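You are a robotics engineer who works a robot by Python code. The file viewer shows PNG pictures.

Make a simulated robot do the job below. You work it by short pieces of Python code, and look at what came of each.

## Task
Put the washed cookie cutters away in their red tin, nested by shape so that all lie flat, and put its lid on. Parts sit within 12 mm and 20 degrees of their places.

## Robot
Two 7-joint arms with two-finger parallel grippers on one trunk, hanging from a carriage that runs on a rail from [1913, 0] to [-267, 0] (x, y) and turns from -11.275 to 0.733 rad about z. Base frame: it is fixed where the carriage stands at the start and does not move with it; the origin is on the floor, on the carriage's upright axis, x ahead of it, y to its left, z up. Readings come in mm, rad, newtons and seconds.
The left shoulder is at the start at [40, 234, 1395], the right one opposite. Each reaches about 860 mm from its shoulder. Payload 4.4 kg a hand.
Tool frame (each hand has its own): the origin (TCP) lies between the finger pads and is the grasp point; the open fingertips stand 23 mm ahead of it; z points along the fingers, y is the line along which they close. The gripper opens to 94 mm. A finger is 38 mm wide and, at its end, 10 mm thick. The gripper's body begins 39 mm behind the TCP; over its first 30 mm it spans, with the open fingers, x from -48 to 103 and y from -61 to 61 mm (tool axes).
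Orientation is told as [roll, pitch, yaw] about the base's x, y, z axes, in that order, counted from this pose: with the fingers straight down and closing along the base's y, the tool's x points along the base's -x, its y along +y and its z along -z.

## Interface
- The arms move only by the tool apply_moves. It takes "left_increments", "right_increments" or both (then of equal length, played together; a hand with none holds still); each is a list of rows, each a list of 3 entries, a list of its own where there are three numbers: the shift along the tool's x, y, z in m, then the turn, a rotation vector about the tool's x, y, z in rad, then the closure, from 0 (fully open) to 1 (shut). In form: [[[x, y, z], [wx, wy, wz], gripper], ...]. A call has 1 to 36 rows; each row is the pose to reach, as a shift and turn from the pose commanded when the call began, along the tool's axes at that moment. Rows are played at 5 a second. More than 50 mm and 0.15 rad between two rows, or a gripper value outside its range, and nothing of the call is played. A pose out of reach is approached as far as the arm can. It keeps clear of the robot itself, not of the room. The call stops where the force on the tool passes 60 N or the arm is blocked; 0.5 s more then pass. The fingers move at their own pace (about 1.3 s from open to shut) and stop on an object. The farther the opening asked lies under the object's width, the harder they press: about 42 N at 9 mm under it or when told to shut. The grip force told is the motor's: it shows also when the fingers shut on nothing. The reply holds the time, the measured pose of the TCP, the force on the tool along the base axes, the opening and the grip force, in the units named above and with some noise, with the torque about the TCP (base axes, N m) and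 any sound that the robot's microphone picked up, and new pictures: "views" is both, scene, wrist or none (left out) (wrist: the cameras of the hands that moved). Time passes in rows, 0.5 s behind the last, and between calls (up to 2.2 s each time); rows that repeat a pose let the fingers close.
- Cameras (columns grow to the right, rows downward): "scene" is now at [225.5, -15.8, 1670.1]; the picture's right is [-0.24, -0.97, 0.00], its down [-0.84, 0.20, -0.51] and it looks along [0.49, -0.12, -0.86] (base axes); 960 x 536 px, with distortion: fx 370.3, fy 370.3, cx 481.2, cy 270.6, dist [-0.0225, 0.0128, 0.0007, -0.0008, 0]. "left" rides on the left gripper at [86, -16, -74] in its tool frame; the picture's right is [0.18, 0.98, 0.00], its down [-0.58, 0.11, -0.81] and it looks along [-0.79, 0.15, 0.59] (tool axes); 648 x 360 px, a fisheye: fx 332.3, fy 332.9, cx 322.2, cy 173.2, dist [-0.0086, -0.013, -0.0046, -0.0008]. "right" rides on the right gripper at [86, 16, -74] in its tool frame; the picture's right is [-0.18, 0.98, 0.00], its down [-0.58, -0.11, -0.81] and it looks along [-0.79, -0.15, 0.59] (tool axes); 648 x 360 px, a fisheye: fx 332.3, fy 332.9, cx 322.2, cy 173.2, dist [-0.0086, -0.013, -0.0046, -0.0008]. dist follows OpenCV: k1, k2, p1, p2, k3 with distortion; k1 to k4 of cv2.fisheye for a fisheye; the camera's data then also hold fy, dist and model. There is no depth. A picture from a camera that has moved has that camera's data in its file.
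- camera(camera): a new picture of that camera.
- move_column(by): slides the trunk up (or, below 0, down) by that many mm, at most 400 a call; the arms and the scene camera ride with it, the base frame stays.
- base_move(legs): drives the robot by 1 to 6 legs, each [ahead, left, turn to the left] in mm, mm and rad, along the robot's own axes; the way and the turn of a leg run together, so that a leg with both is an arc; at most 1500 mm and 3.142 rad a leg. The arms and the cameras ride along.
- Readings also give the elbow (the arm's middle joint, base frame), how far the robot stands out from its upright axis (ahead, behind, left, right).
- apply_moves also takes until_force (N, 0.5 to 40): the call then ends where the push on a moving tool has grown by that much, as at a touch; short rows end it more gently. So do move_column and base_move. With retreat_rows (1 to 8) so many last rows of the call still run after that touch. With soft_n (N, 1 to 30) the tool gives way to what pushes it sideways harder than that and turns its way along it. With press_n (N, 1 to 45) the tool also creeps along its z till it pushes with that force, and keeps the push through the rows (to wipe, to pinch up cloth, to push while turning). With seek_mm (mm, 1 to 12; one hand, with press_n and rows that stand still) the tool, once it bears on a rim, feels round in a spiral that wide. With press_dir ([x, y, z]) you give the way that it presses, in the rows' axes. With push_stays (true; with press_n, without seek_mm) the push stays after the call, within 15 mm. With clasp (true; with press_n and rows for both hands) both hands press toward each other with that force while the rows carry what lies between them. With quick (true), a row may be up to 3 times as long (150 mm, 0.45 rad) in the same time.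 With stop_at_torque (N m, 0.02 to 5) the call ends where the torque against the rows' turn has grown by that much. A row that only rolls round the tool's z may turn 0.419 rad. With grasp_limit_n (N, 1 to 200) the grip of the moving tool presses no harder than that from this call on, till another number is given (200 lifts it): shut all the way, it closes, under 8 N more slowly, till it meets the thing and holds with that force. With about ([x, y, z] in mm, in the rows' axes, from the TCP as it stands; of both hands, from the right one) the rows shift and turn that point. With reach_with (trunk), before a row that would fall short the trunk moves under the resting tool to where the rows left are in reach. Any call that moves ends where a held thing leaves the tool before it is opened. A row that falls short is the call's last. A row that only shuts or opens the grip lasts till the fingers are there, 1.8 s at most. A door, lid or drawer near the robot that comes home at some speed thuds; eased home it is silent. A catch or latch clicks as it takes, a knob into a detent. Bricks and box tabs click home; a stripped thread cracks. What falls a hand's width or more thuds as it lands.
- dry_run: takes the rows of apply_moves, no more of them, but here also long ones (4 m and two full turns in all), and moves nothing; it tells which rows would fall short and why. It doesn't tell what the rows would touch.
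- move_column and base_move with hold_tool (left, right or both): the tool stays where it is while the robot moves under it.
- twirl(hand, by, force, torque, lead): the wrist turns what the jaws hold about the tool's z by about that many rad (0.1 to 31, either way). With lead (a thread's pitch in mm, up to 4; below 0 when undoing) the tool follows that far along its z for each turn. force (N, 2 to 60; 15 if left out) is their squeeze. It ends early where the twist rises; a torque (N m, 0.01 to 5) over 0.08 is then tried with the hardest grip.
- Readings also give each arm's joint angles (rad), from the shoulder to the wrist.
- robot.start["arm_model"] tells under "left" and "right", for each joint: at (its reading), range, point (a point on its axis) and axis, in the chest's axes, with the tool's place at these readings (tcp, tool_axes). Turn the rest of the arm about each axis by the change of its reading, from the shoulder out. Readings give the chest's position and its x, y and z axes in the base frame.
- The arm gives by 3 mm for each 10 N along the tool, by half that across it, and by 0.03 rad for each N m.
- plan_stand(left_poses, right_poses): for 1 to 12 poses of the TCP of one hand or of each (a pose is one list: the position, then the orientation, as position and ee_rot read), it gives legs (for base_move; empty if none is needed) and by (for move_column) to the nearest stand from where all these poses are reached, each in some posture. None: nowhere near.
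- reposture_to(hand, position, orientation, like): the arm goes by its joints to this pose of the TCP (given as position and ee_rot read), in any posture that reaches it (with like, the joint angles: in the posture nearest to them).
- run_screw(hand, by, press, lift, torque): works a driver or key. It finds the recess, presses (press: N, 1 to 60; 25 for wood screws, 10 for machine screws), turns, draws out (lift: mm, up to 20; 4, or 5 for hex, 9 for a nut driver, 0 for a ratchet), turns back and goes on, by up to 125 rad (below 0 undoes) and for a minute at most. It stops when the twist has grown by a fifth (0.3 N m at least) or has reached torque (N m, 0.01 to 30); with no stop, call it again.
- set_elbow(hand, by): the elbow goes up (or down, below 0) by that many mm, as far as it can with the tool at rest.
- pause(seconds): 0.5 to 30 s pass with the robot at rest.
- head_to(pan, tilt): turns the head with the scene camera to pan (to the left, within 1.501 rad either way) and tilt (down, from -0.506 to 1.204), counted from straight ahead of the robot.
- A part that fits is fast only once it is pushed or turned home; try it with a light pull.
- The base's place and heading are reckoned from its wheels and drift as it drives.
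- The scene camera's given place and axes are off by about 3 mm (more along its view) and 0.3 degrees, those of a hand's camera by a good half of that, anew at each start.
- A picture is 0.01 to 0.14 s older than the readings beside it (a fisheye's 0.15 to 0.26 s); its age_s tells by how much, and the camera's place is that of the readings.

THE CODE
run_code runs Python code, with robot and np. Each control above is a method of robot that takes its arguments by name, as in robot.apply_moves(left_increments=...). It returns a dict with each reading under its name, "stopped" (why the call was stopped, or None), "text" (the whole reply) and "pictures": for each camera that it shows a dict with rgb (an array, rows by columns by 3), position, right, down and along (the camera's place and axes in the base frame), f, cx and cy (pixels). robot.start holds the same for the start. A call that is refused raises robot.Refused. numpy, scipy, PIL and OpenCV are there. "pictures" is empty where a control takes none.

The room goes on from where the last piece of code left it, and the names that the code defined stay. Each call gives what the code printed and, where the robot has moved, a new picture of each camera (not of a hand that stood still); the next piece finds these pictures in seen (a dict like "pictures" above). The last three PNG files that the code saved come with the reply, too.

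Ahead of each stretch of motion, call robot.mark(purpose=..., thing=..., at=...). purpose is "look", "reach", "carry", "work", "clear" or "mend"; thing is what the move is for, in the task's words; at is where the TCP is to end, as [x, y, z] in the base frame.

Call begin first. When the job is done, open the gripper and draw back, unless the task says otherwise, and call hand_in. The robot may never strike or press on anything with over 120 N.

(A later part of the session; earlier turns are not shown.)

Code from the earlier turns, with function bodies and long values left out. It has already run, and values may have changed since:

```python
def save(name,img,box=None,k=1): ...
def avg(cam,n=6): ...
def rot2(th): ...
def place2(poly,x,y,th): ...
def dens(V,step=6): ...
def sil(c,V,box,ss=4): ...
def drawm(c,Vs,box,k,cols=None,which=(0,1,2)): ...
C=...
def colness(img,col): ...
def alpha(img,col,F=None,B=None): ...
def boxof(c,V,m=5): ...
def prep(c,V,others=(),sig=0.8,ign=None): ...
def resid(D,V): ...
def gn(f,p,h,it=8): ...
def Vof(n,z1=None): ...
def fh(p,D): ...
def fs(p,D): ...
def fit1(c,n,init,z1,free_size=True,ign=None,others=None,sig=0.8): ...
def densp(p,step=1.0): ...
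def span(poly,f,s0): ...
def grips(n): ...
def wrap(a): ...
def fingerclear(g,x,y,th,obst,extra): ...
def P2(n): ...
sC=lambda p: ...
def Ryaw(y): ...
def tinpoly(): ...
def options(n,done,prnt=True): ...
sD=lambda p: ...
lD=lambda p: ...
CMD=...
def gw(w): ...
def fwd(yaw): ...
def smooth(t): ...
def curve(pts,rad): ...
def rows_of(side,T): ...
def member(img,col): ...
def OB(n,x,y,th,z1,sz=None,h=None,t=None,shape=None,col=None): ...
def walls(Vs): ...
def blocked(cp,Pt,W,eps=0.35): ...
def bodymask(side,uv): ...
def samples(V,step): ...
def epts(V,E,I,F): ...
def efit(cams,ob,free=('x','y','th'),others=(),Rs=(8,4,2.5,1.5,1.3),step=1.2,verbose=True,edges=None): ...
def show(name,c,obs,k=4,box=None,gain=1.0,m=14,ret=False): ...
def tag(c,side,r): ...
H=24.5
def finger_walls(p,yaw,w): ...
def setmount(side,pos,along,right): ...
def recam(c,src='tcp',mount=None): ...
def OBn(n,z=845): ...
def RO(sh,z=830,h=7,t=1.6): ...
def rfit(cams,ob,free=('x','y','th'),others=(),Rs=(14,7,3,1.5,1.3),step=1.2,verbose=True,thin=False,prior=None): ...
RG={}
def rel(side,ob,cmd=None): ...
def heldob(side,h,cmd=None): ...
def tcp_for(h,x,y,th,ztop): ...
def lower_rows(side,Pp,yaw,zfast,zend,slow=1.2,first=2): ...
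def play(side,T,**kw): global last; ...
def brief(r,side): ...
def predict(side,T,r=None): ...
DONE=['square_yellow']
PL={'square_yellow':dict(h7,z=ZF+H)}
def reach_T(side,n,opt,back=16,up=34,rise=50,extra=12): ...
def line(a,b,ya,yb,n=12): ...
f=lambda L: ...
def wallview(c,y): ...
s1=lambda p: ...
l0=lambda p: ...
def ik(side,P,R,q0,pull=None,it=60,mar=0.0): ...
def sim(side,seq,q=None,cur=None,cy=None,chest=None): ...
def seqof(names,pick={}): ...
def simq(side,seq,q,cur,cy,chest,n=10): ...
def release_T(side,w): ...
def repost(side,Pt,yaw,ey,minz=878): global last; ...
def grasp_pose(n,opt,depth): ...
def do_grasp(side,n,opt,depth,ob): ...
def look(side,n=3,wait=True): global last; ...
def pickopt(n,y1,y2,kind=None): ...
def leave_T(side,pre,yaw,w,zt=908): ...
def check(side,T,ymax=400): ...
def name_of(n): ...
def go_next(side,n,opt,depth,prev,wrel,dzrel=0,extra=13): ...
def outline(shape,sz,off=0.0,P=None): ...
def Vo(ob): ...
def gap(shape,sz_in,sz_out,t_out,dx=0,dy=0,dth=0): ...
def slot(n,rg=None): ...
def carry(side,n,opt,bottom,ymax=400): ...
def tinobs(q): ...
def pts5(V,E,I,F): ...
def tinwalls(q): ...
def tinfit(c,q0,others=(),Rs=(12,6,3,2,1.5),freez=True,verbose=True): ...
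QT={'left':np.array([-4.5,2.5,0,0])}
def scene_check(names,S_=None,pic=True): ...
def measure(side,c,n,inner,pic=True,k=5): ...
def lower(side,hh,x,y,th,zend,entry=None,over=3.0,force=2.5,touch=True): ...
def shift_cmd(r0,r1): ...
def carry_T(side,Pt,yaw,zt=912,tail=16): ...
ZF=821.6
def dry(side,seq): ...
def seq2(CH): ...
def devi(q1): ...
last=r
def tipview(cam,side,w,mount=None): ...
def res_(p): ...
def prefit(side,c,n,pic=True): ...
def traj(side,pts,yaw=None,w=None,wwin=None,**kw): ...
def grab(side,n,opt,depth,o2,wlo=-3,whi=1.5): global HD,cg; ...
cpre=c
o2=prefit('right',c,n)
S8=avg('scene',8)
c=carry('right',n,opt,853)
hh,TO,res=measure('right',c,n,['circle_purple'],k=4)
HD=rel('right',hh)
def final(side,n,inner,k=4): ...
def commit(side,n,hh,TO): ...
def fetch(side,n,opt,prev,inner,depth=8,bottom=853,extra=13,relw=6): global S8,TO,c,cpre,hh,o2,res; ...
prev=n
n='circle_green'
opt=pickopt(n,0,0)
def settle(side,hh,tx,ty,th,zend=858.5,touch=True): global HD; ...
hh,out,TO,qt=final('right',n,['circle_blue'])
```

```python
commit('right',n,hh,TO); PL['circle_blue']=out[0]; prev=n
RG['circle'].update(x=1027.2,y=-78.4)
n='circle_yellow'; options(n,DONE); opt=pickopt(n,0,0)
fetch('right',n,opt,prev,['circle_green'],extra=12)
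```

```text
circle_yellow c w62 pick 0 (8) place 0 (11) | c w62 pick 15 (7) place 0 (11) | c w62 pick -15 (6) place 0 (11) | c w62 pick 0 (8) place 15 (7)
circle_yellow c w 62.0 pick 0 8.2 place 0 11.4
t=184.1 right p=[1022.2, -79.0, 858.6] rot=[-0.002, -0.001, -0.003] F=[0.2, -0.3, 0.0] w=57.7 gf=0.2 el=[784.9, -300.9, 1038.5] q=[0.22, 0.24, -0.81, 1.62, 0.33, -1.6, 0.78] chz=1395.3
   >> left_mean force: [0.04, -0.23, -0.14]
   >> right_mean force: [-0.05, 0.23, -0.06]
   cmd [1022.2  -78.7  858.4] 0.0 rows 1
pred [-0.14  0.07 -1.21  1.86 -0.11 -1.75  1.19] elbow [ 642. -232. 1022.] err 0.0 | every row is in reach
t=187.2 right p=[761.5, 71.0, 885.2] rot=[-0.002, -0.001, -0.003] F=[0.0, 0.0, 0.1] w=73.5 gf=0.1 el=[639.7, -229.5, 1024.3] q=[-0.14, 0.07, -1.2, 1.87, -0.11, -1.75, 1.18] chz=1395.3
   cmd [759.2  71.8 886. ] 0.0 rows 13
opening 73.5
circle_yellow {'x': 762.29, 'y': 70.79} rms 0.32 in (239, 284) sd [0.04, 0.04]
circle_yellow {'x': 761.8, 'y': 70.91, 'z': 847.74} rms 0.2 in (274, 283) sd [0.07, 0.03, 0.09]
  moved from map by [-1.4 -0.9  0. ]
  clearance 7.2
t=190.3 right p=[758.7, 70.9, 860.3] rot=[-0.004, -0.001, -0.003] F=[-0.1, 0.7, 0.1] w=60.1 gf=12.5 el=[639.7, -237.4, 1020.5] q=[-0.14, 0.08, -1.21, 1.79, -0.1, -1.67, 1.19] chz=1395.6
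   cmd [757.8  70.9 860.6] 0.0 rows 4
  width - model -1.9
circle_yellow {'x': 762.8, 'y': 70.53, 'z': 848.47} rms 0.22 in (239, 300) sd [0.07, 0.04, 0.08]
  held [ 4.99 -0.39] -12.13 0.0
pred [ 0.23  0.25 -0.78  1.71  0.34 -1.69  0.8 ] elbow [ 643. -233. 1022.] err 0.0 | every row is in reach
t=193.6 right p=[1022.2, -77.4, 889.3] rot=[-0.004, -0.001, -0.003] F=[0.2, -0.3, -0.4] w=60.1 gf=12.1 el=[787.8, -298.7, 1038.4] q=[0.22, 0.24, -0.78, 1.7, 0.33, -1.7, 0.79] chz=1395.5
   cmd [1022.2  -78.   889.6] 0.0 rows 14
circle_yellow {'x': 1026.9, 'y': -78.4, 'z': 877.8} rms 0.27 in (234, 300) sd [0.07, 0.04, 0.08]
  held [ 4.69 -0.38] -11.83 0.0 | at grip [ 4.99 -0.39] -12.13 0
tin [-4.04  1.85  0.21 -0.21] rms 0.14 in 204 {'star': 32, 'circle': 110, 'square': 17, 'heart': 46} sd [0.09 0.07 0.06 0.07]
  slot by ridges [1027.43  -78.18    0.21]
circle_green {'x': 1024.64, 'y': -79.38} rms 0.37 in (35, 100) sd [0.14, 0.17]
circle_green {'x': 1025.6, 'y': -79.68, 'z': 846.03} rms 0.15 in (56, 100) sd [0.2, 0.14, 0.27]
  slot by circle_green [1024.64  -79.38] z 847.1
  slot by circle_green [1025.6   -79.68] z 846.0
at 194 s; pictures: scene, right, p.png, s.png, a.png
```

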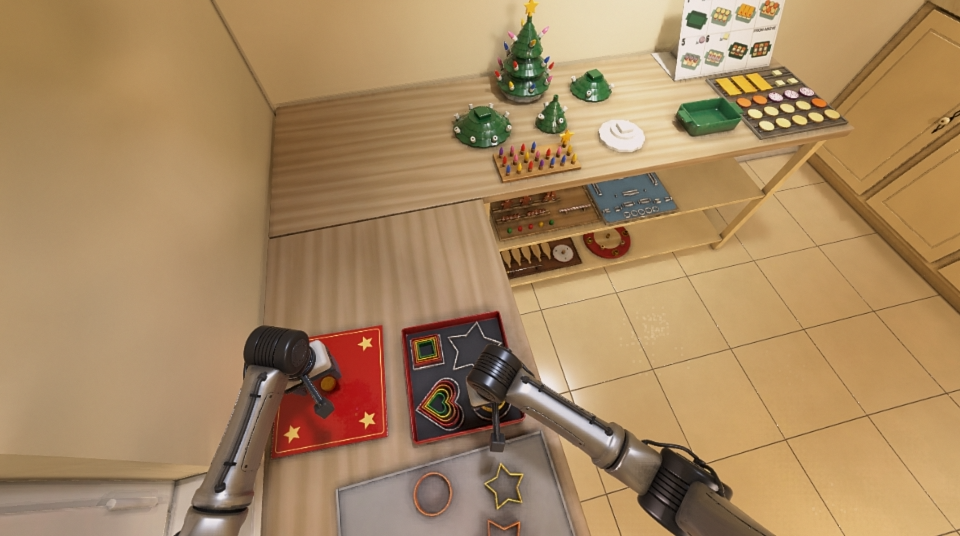

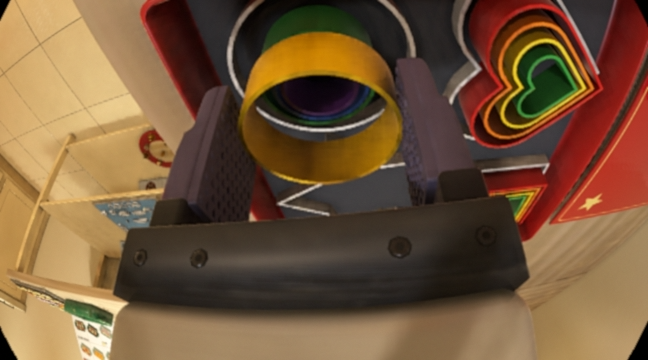

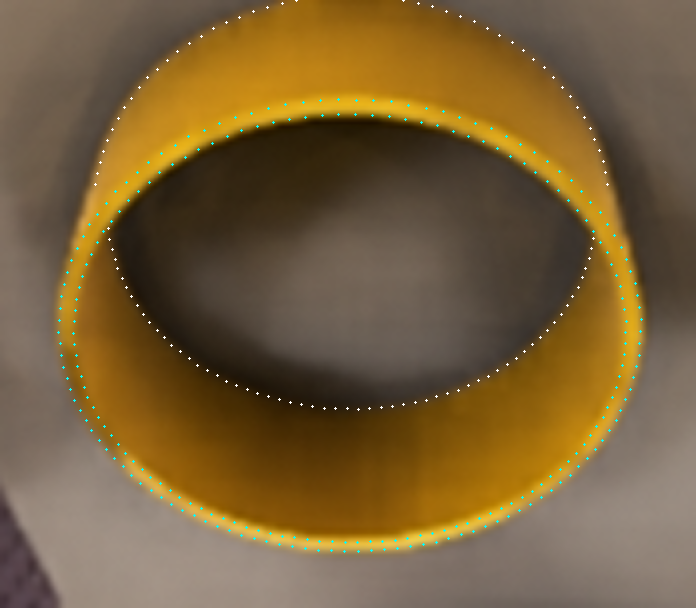

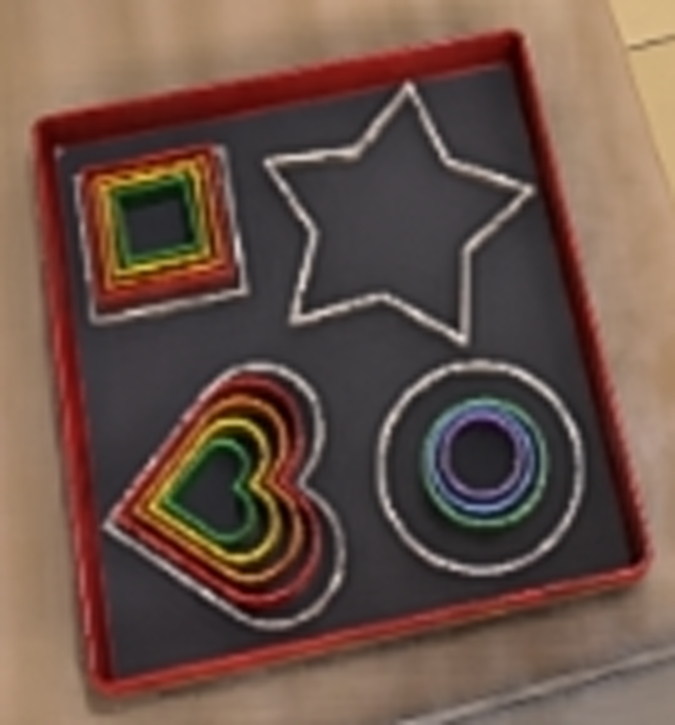

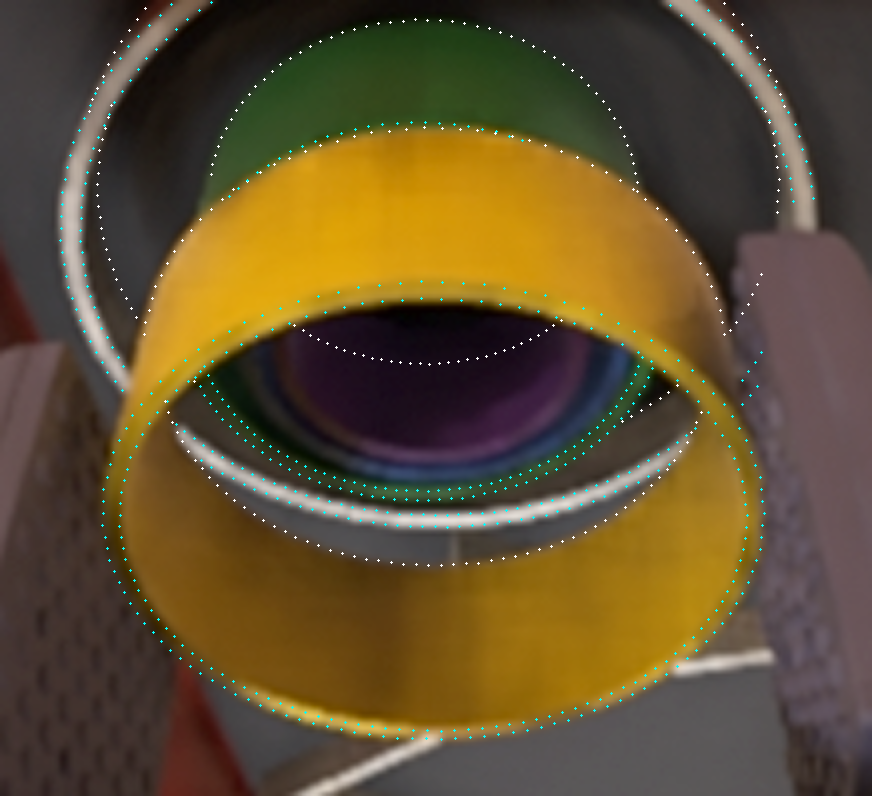

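```python
import inspect
print(n, CMD['right']['p'], CMD['right']['yaw'], CMD['right']['g'])
print(c, hh, TO, res)
print({k:v for k,v in C.items() if k not in DONE})
print(RG)
print(PL)
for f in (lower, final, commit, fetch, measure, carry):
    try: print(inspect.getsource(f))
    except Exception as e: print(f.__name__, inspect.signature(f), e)
```

```text
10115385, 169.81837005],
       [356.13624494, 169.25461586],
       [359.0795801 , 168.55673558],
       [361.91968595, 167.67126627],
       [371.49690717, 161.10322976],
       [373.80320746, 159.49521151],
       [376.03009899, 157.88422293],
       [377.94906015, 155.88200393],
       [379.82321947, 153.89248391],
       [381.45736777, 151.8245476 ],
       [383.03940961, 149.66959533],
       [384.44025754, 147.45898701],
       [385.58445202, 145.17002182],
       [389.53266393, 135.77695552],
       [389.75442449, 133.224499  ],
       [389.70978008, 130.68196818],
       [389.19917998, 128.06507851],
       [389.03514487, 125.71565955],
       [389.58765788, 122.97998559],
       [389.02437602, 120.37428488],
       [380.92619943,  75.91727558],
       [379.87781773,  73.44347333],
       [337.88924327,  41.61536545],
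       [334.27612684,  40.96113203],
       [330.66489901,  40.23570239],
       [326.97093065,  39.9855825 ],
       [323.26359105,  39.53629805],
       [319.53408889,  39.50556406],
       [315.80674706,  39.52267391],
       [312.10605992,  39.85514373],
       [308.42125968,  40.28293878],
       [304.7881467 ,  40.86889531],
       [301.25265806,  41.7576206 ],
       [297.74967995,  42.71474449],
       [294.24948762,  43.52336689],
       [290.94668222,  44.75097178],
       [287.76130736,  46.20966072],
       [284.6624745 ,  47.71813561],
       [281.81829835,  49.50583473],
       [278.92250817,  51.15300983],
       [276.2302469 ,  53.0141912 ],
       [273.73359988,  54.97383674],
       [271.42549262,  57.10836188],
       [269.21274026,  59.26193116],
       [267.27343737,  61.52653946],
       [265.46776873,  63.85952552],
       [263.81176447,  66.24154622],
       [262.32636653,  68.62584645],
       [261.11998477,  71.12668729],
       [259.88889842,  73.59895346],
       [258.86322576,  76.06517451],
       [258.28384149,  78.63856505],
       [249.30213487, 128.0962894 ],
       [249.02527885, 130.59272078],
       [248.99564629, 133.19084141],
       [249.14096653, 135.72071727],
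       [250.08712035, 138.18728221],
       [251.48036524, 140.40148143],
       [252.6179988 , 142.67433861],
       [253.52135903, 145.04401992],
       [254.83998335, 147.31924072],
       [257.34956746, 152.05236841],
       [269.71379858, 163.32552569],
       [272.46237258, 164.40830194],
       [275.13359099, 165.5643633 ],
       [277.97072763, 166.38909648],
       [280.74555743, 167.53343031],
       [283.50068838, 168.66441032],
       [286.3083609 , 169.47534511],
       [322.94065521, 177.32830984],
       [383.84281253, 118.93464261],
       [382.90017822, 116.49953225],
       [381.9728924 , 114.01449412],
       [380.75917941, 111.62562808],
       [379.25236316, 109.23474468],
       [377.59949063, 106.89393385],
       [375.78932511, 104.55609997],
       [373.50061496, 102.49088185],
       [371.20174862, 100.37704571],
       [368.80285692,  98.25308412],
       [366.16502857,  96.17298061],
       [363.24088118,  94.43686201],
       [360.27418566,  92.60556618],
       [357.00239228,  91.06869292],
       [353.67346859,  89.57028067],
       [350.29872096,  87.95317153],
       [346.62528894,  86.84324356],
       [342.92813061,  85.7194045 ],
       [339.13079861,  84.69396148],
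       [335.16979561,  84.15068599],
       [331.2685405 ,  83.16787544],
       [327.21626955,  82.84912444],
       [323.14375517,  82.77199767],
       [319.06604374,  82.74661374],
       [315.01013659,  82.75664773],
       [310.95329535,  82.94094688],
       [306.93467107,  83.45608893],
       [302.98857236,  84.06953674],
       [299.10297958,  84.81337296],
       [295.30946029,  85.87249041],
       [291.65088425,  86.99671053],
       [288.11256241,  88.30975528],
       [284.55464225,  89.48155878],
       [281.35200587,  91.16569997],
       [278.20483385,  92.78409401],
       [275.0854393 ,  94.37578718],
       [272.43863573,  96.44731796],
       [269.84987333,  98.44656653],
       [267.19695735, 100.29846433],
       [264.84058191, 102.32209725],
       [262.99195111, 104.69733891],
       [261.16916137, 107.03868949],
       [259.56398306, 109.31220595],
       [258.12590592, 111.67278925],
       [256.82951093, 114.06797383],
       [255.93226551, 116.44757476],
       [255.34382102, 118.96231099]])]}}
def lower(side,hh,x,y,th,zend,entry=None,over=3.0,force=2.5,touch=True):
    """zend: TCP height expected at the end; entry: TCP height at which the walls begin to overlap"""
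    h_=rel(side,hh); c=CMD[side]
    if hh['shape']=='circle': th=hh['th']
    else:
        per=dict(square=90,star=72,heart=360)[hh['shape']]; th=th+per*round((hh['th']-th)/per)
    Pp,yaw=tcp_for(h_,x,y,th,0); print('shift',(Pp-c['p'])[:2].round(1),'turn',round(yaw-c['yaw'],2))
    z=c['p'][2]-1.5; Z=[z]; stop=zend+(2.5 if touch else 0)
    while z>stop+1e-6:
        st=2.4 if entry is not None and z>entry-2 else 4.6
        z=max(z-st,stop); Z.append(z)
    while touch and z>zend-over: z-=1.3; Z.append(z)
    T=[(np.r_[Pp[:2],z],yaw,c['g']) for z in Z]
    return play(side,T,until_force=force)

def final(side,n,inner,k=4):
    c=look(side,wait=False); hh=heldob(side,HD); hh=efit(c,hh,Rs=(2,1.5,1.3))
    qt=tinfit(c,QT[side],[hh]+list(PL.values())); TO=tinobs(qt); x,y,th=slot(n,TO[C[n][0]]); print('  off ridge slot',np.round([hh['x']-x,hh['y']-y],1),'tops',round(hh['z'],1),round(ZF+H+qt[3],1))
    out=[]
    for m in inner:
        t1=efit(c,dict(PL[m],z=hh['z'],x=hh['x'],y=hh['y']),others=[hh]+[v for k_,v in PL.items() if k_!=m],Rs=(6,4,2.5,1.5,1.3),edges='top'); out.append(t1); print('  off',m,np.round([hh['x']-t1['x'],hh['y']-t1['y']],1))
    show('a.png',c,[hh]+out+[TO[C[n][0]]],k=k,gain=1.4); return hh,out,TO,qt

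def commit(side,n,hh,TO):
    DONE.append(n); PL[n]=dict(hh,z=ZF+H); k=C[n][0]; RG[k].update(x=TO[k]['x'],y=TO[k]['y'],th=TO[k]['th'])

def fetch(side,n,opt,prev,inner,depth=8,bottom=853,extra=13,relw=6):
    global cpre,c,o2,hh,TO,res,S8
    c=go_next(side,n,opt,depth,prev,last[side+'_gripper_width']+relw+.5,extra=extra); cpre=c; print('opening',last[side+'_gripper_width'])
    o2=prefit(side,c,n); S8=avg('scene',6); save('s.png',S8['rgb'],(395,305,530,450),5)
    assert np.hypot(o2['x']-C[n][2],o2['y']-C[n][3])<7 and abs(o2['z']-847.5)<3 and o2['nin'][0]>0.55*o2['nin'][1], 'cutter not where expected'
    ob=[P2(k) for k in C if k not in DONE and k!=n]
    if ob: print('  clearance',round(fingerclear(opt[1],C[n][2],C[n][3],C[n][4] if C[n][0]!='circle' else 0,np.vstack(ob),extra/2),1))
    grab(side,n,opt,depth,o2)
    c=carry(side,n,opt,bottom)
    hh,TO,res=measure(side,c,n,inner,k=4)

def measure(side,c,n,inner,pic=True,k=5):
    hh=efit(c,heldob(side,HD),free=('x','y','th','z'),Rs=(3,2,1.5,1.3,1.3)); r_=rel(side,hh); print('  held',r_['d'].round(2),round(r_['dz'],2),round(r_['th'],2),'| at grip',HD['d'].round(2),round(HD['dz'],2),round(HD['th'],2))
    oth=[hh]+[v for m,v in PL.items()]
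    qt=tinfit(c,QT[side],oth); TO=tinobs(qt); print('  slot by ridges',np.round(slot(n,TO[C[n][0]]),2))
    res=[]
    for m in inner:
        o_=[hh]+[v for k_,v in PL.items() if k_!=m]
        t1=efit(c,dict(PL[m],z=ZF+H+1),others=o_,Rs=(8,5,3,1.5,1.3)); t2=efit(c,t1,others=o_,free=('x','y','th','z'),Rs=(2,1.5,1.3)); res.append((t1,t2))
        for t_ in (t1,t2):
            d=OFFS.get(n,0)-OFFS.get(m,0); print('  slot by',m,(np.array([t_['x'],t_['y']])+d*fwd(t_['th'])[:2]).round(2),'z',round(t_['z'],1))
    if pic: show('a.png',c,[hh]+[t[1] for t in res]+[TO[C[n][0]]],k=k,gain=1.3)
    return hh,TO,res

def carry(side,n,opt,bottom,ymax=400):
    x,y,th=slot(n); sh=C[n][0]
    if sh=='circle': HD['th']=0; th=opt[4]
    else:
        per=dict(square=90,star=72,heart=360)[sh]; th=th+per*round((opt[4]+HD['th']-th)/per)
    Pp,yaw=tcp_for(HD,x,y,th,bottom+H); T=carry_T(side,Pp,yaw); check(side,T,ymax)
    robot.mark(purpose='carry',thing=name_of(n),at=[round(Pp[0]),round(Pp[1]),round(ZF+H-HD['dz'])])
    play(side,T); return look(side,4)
at 194 s; pictures: none, as the robot has not moved
```

```python
def brief(o): return {k:(round(float(v),2) if isinstance(v,(float,np.floating)) else v) for k,v in o.items() if k in ('shape','size','x','y','z','th','nin','rms')}
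print(n, CMD['right']['p'], CMD['right']['yaw'], CMD['right']['g'])
print(brief(hh))
print({k:v for k,v in C.items() if k not in DONE})
print({k:brief(v) for k,v in RG.items()})
HD=rel('right',hh); r=lower('right',hh,1026.6,-78.8,0,858.5,entry=882.5)
hh,out,TO,qt=final('right',n,['circle_green'])
```

```text
circle_yellow [1022.20864457  -78.0143307   889.62830959] 0.0 1.0
{'shape': 'circle', 'x': 1026.9, 'y': -78.4, 'th': 0.0, 'z': 877.8, 'rms': 0.27, 'nin': (234, 300)}
{'circle_red': ['circle', 80, np.float64(638.0831412949653), np.float64(77.864935490824), np.float64(0.0)], 'circle_orange': ['circle', 71, np.float64(881.0539152583681), np.float64(77.85256110144536), np.float64(0.0)], 'circle_yellow': ['circle', 62, 761.8038448305722, 70.91088097590212, np.float64(0.0)], 'star_red': ['star', 59, np.float64(663.1852885226001), np.float64(-84.97735332526581), np.float64(-4.794483684092603)], 'star_orange': ['star', 50.2, np.float64(766.5977417514691), np.float64(-32.58080158315806), np.float64(19.365392793441824)], 'star_yellow': ['star', 41.4, np.float64(858.977019509546), np.float64(-61.808642413060895), np.float64(-1.983357667819463)], 'star_green': ['star', 32.6, np.float64(473.6760508324679), np.float64(-120.55151265077018), np.float64(17.22279983530949)], 'star_blue': ['star', 23.8, np.float64(635.7068826903574), np.float64(-1.1800666088053473), np.float64(-27.15482349465927)]}
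{'star': {'shape': 'star', 'x': 1145.69, 'y': -66.32, 'th': -20.2, 'z': 829.8, 'rms': 0.11, 'nin': (349, 360)}, 'heart': {'shape': 'heart', 'x': 1038.8, 'y': 26.8, 'th': 87.9, 'z': 829.8, 'rms': 0.09, 'nin': (271, 288)}, 'circle': {'shape': 'circle', 'x': 1027.2, 'y': -78.4, 'th': 0.16, 'z': 829.8, 'rms': 0.07, 'nin': (240, 240)}, 'square': {'shape': 'square', 'x': 1164, 'y': 42, 'th': -2.1, 'z': 829.8, 'rms': 0.21, 'nin': (176, 196)}}
shift [-0.3 -0.4] turn 0.0
Traceback (most recent call last):
  File "code90", line 6, in <module>
    HD=rel('right',hh); r=lower('right',hh,1026.6,-78.8,0,858.5,entry=882.5)
                          ~~~~~^^^^^^^^^^^^^^^^^^^^^^^^^^^^^^^^^^^^^^^^^^^^^
  File "code55", line 15, in lower
    return play(side,T,until_force=force)
  File "code28", line 13, in play
    brief(r,side); print('   cmd',np.round(p,1),round(y,1),'rows',len(T)); LOG.append((side,T,{k:v for k,v in r.items() if k!='pictures'}))
    ~~~~~^^^^^^^^
TypeError: brief() takes 1 positional argument but 2 were given
at 197 s; pictures: scene, right
```

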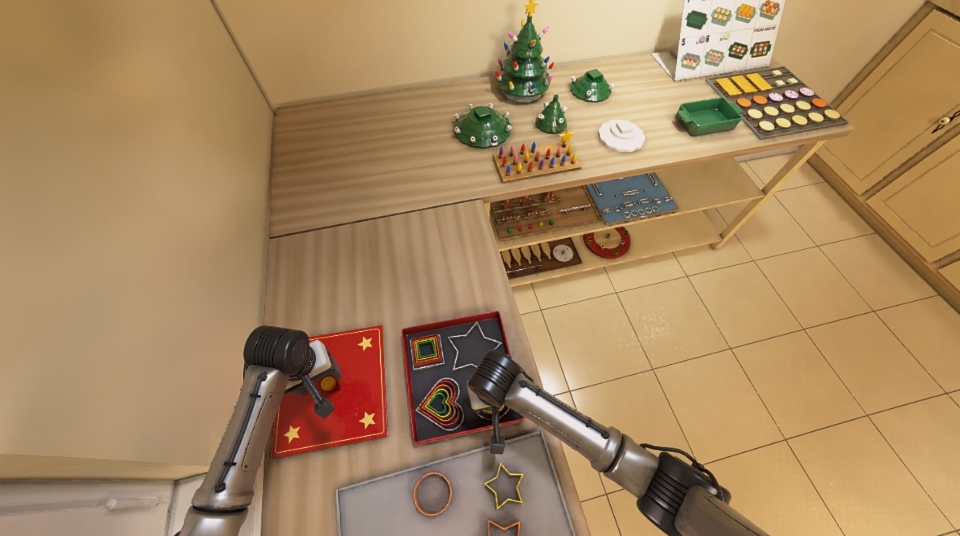

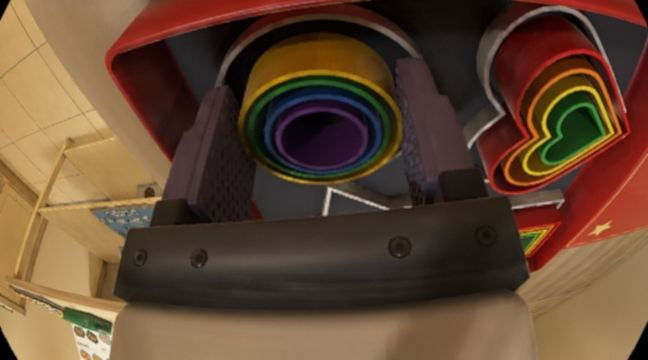

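```python
ob_brief=brief
def brief(r,side):
    print(side,'t',r['time'],'pos',r[side+'_position'],'rot',r[side+'_ee_rot'],'F',r[side+'_contact_force'],'w',r[side+'_gripper_width'],'gf',r[side+'_grasp_force'],'| stop:',r['stopped'])
    for l in r['text'].split('\n'):
        if any(k in l.lower() for k in ('sound','heard','micro','thud','click','short')): print('   !!',l)
brief(last,'right')
hh,out,TO,qt=final('right',n,['circle_green'])
```

```text
right t 197.3 pos [1022.2, -78.5, 858.4] rot [-0.004, -0.001, -0.003] F [-0.1, 0.7, 0.1] w 60.1 gf 12.2 | stop: stopped in row 13 (right hand): the force on the tool changed by as much as was asked; the commanded pose now lies on the row's line, as far along as the tool got
circle_yellow {'x': 1026.67, 'y': -78.8} rms 0.21 in (201, 300) sd [0.03, 0.04]
tin [-3.41  2.38  0.17  0.25] rms 0.22 in 160 {'star': 10, 'circle': 65, 'square': 4, 'heart': 84} sd [0.06 0.06 0.04 0.09]
  off ridge slot [-1.4 -1.2] tops 846.6 846.3
circle_green {'x': 1026.14, 'y': -79.16} rms 0.23 in (105, 120) sd [0.05, 0.06]
  off circle_green [0.5 0.4]
at 197 s; pictures: a.png
```

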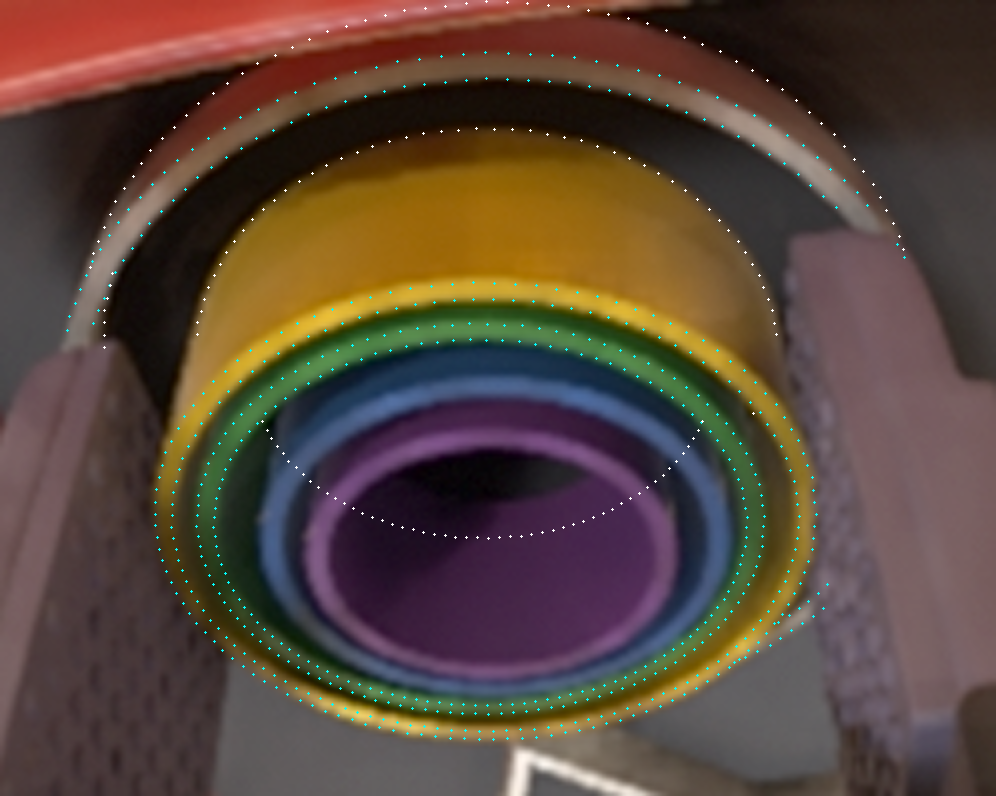

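```python
commit('right',n,hh,TO); prev=n; n='circle_orange'; options(n,DONE); opt=pickopt(n,0,0); fetch('right',n,opt,prev,['circle_yellow'])
```

```text
circle_orange c w71 pick 0 (50) place 0 (7) | c w71 pick 15 (46) place 0 (7) | c w71 pick -15 (49) place 0 (7) | c w71 pick 0 (50) place -15 (6)
circle_orange c w 71.0 pick 0 50.3 place 0 6.9
right t 197.8 pos [1022.2, -78.6, 858.4] rot [-0.004, -0.001, -0.003] F [0.3, -0.2, -1.1] w 66.3 gf 0.0 | stop: None
   cmd [1021.9  -78.4  858.4] 0.0 rows 1
pred [ 0.05 -0.   -1.05  1.72  0.04 -1.75  1.06] elbow [ 717. -206. 1022.] err 0.0 | every row is in reach
right t 200.5 pos [878.0, 77.5, 885.5] rot [-0.002, -0.002, -0.003] F [-0.2, 0.4, -0.1] w 83.4 gf 0.0 | stop: None
   cmd [877.1  77.9 886. ] 0.0 rows 12
opening 83.4
circle_orange {'x': 879.05, 'y': 76.45} rms 0.38 in (258, 344) sd [0.04, 0.04]
circle_orange {'x': 878.57, 'y': 76.56, 'z': 847.86} rms 0.21 in (330, 344) sd [0.06, 0.03, 0.08]
  moved from map by [-2.5 -1.3  0. ]
  clearance 48.8
right t 204.0 pos [875.9, 76.7, 859.5] rot [-0.004, -0.001, -0.003] F [0.3, -0.3, 0.3] w 69.9 gf 12.1 | stop: None
   cmd [874.6  76.6 860.6] 0.0 rows 5
  width - model -1.1
circle_orange {'x': 878.71, 'y': 76.21, 'z': 848.68} rms 0.24 in (316, 377) sd [0.06, 0.03, 0.07]
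  held [ 4.14 -0.35] -11.92 0.0
pred [ 0.22  0.23 -0.76  1.71  0.32 -1.7   0.78] elbow [ 714. -207. 1022.] err 0.0 | every row is in reach
right t 206.7 pos [1023.0, -77.0, 888.7] rot [-0.004, -0.001, -0.003] F [0.6, 0.3, 0.1] w 69.9 gf 12.3 | stop: None
   cmd [1023.9  -77.3  889.4] 0.0 rows 12
circle_orange {'x': 1028.0, 'y': -77.61, 'z': 877.56} rms 0.24 in (320, 377) sd [0.06, 0.03, 0.06]
  held [ 4.11 -0.36] -11.86 0.0 | at grip [ 4.14 -0.35] -11.92 0
tin [-3.31  1.22  0.09  0.07] rms 0.15 in 145 {'star': 33, 'circle': 91, 'heart': 37} sd [0.1  0.09 0.07 0.08]
  slot by ridges [1028.03  -78.67    0.09]
circle_yellow {'x': 1024.72, 'y': -78.49} rms 0.39 in (26, 106) sd [0.13, 0.17]
circle_yellow {'x': 1026.6, 'y': -79.6, 'z': 845.9} rms 0.32 in (67, 111) sd [0.15, 0.07, 0.19]
  slot by circle_yellow [1024.72  -78.49] z 847.1
  slot by circle_yellow [1026.6  -79.6] z 845.9
at 207 s; pictures: scene, right, p.png, s.png, a.png
```

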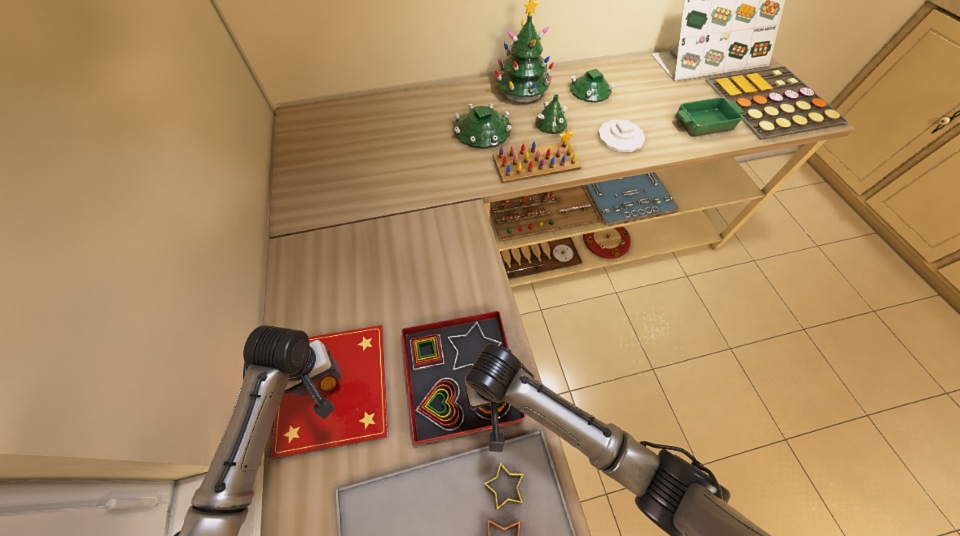

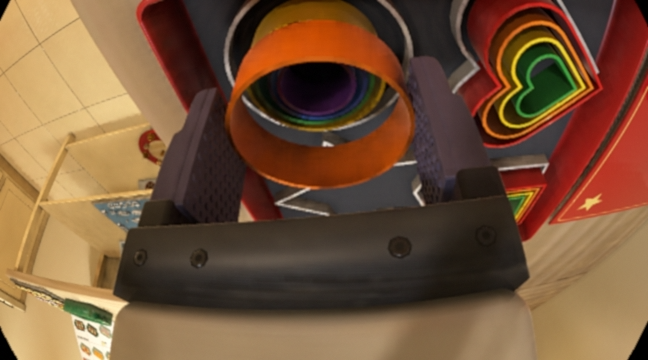

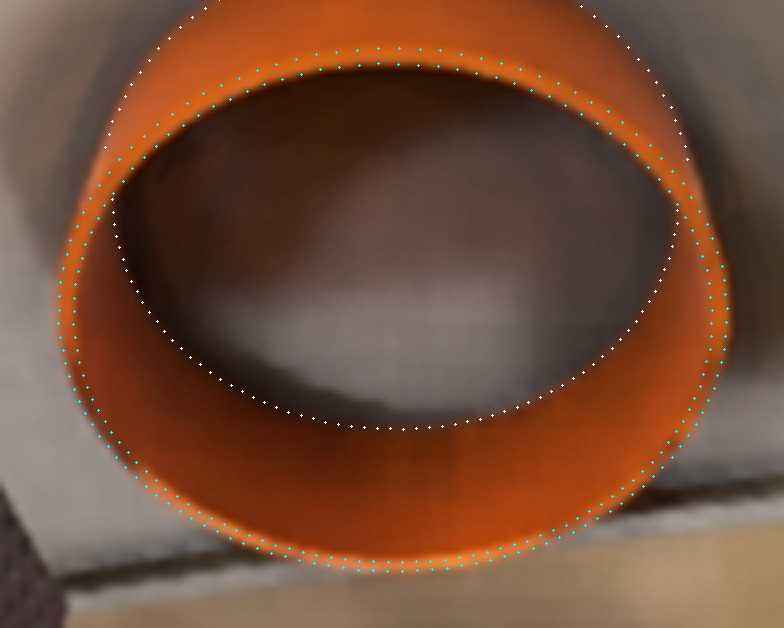

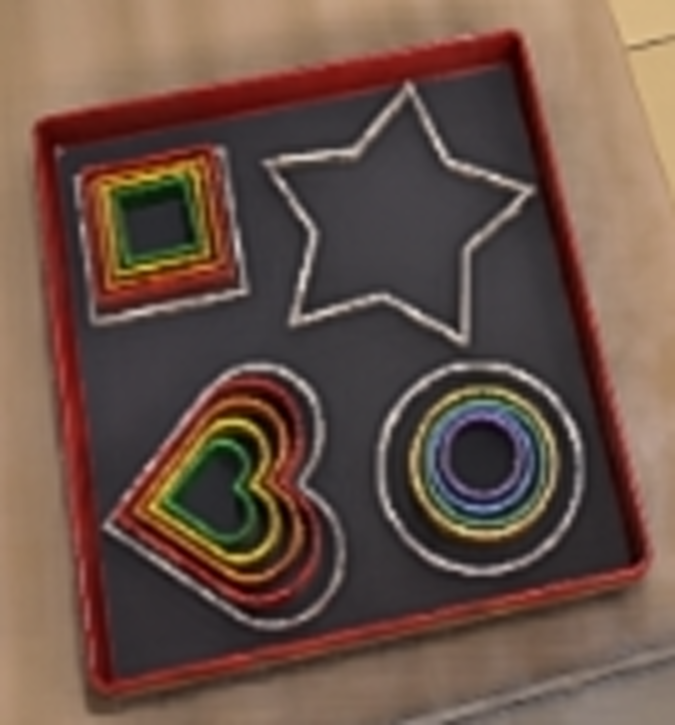

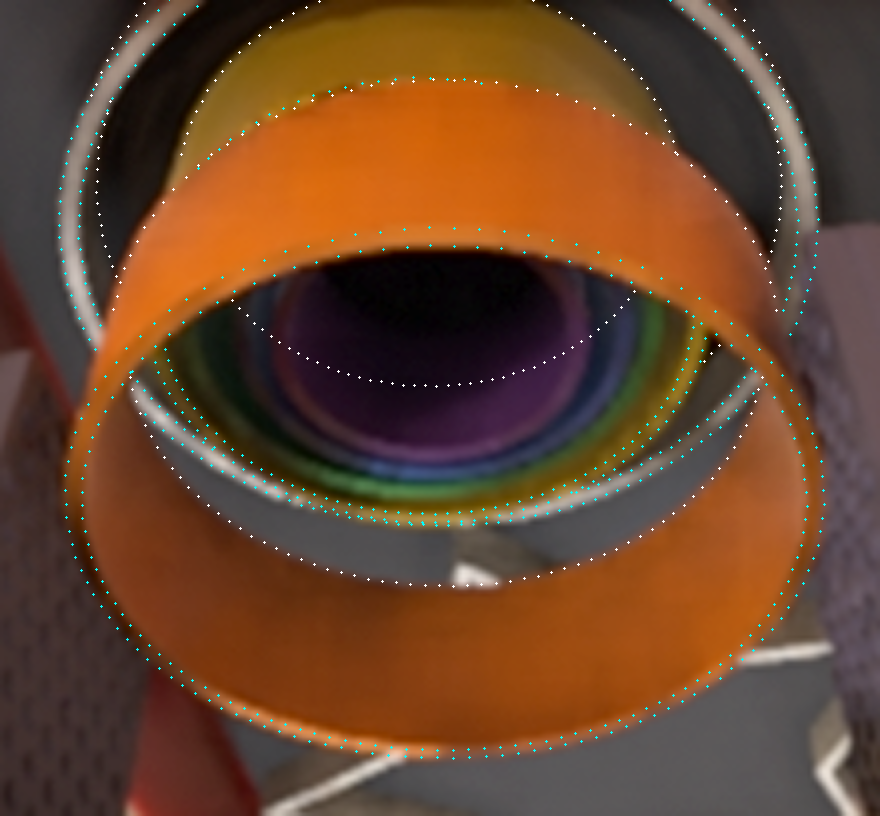

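```python
HD=rel('right',hh); r=lower('right',hh,1027.2,-78.6,0,858.5,entry=882.5)
hh,out,TO,qt=final('right',n,['circle_yellow'])
```

```text
shift [-0.8 -1. ] turn 0.0
right t 210.6 pos [1023.2, -77.8, 858.1] rot [-0.002, -0.001, -0.003] F [0.1, 0.4, 0.3] w 69.9 gf 11.8 | stop: stopped in row 14 (right hand): the force on the tool changed by as much as was asked; the commanded pose now lies on the row's line, as far along as the tool got
   cmd [1023.1  -78.2  858.1] 0.0 rows 14
circle_orange {'x': 1027.17, 'y': -78.56} rms 0.22 in (250, 377) sd [0.03, 0.04]
tin [-3.21  2.47  0.13  0.11] rms 0.24 in 149 {'star': 10, 'circle': 66, 'square': 4, 'heart': 79} sd [0.06 0.07 0.04 0.09]
  off ridge slot [-1.  -1.1] tops 846.2 846.2
circle_yellow {'x': 1027.04, 'y': -78.57} rms 0.19 in (158, 160) sd [0.04, 0.04]
  off circle_yellow [0.1 0. ]
at 211 s; pictures: scene, right, a.png
```

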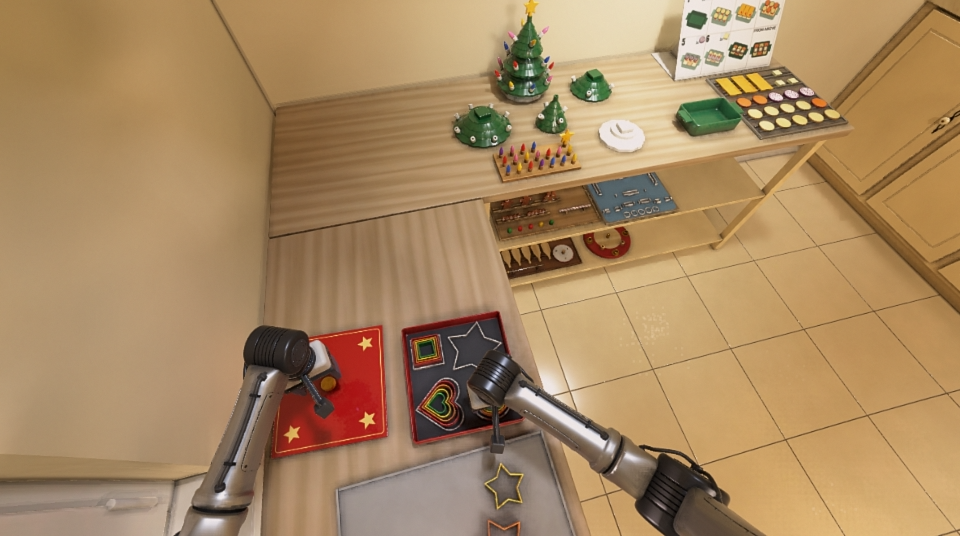

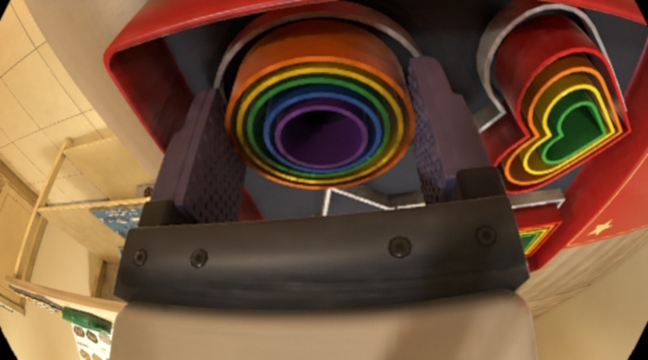

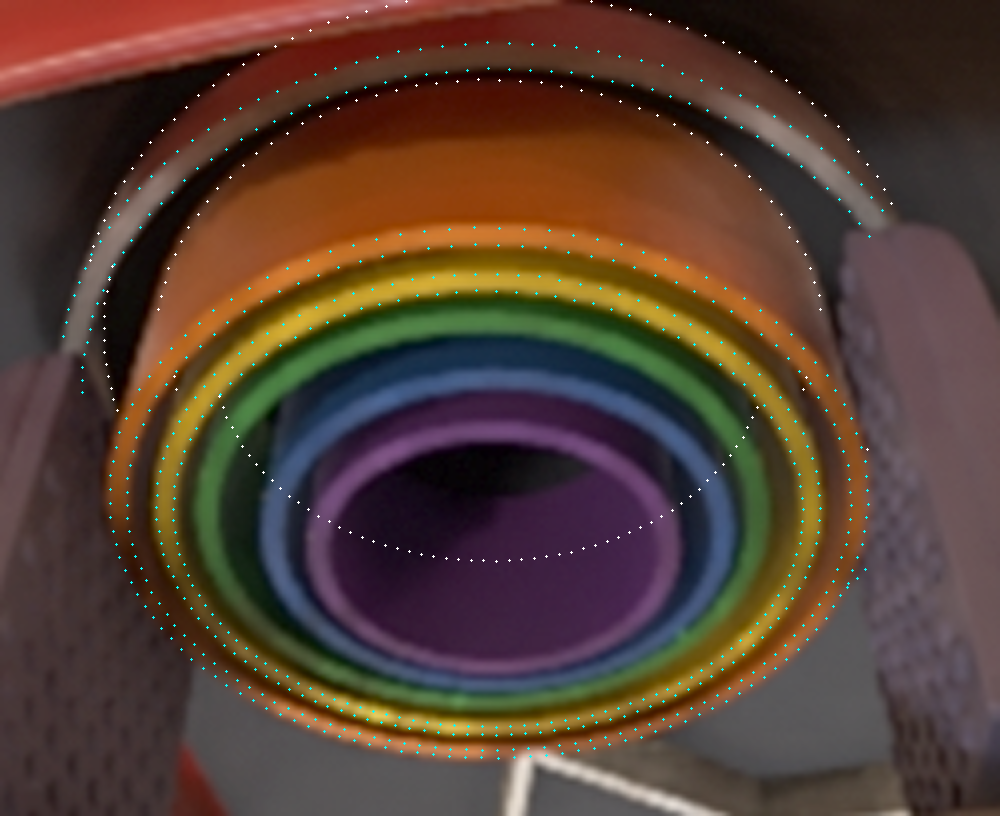

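```python
commit('right',n,hh,TO); prev=n; n='circle_red'; L=options(n,DONE)
for o_ in L[:12]: print(round(o_[0]),round(o_[3]),round(o_[4]),round(o_[5],1),round(o_[6],1))
```

```text
circle_red c w80 pick -45 (17) place -45 (5) | c w80 pick -15 (4) place -45 (6) | c w80 pick -60 (29) place -45 (6) | c w80 pick 30 (5) place 45 (3)
32 -45 -45 16.6 5.5
32 -15 -45 4.3 5.5
40 -60 -45 28.5 5.5
46 30 45 4.7 3.4
47 -15 0 4.3 2.5
47 45 45 10.8 3.4
50 30 -45 4.7 5.5
50 -75 -45 39.4 5.5
55 -15 45 4.3 3.4
55 60 45 23.7 3.4
55 -30 -45 3.0 5.5
56 30 0 4.7 2.5
at 211 s; pictures: none, as the robot has not moved
```

```python
opt=pickopt(n,-45,-45); fetch('right',n,opt,prev,['circle_orange'],extra=14,relw=5)
```

```text
circle_red c w 80.0 pick -45 16.6 place -45 5.5
right t 211.3 pos [1024.1, -79.4, 857.5] rot [-0.002, -0.001, -0.003] F [-0.1, 0.1, 0.9] w 74.9 gf 0.0 | stop: None
   cmd [1023.1  -78.2  858.1] 0.0 rows 1
pred [-0.57  0.02 -1.14  1.86 -0.5  -1.58  1.86] elbow [ 493. -212. 1072.] err 0.0 | every row is in reach
right t 214.9 pos [635.4, 81.2, 883.8] rot [-0.001, -0.006, -0.781] F [0.0, -0.1, 0.5] w 93.9 gf 0.1 | stop: None
   cmd [635.3  80.7 886. ] -45.0 rows 16
opening 93.9
circle_red {'x': 639.09, 'y': 74.07} rms 0.35 in (139, 350) sd [0.06, 0.05]
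circle_red {'x': 637.3, 'y': 74.84, 'z': 849.54} rms 0.23 in (289, 351) sd [0.04, 0.05, 0.08]
  moved from map by [-0.8 -3.   0. ]
  clearance 16.6
right t 218.1 pos [635.5, 79.1, 860.5] rot [-0.002, -0.001, -0.789] F [0.5, 0.6, 0.5] w 78.9 gf 12.5 | stop: None
   cmd [634.5  77.7 860.6] -45.0 rows 5
  width - model -1.1
circle_red {'x': 637.12, 'y': 74.5, 'z': 848.74} rms 0.25 in (322, 379) sd [0.04, 0.05, 0.06]
  held [ 4.11 -0.36] -11.86 0.0
pred [ 0.08  0.04 -0.51  1.7   0.08 -1.75  1.31] elbow [ 487. -213. 1076.] err 0.0 | every row is in reach
right t 221.7 pos [1026.1, -73.4, 888.6] rot [0.0, -0.001, -0.789] F [1.4, -0.2, 0.2] w 78.9 gf 12.2 | stop: None
   cmd [1025.5  -74.3  889.4] -45.0 rows 16
circle_red {'x': 1028.39, 'y': -77.48, 'z': 877.3} rms 0.25 in (249, 379) sd [0.05, 0.05, 0.07]
  held [ 4.27 -0.22] -12.05 0.0 | at grip [ 4.11 -0.36] -11.86 0
tin [-4.54  1.43  0.28  0.4 ] rms 0.13 in 294 {'star': 135, 'circle': 50, 'square': 93, 'heart': 28} sd [0.08 0.04 0.03 0.08]
  slot by ridges [1027.    -78.68    0.28]
circle_orange {'x': 1025.98, 'y': -79.54} rms 0.31 in (86, 138) sd [0.09, 0.09]
circle_orange {'x': 1026.56, 'y': -80.07, 'z': 846.39} rms 0.21 in (112, 141) sd [0.09, 0.12, 0.15]
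  slot by circle_orange [1025.98  -79.54] z 847.1
  slot by circle_orange [1026.56  -80.07] z 846.4
at 222 s; pictures: scene, right, p.png, s.png, a.png
```

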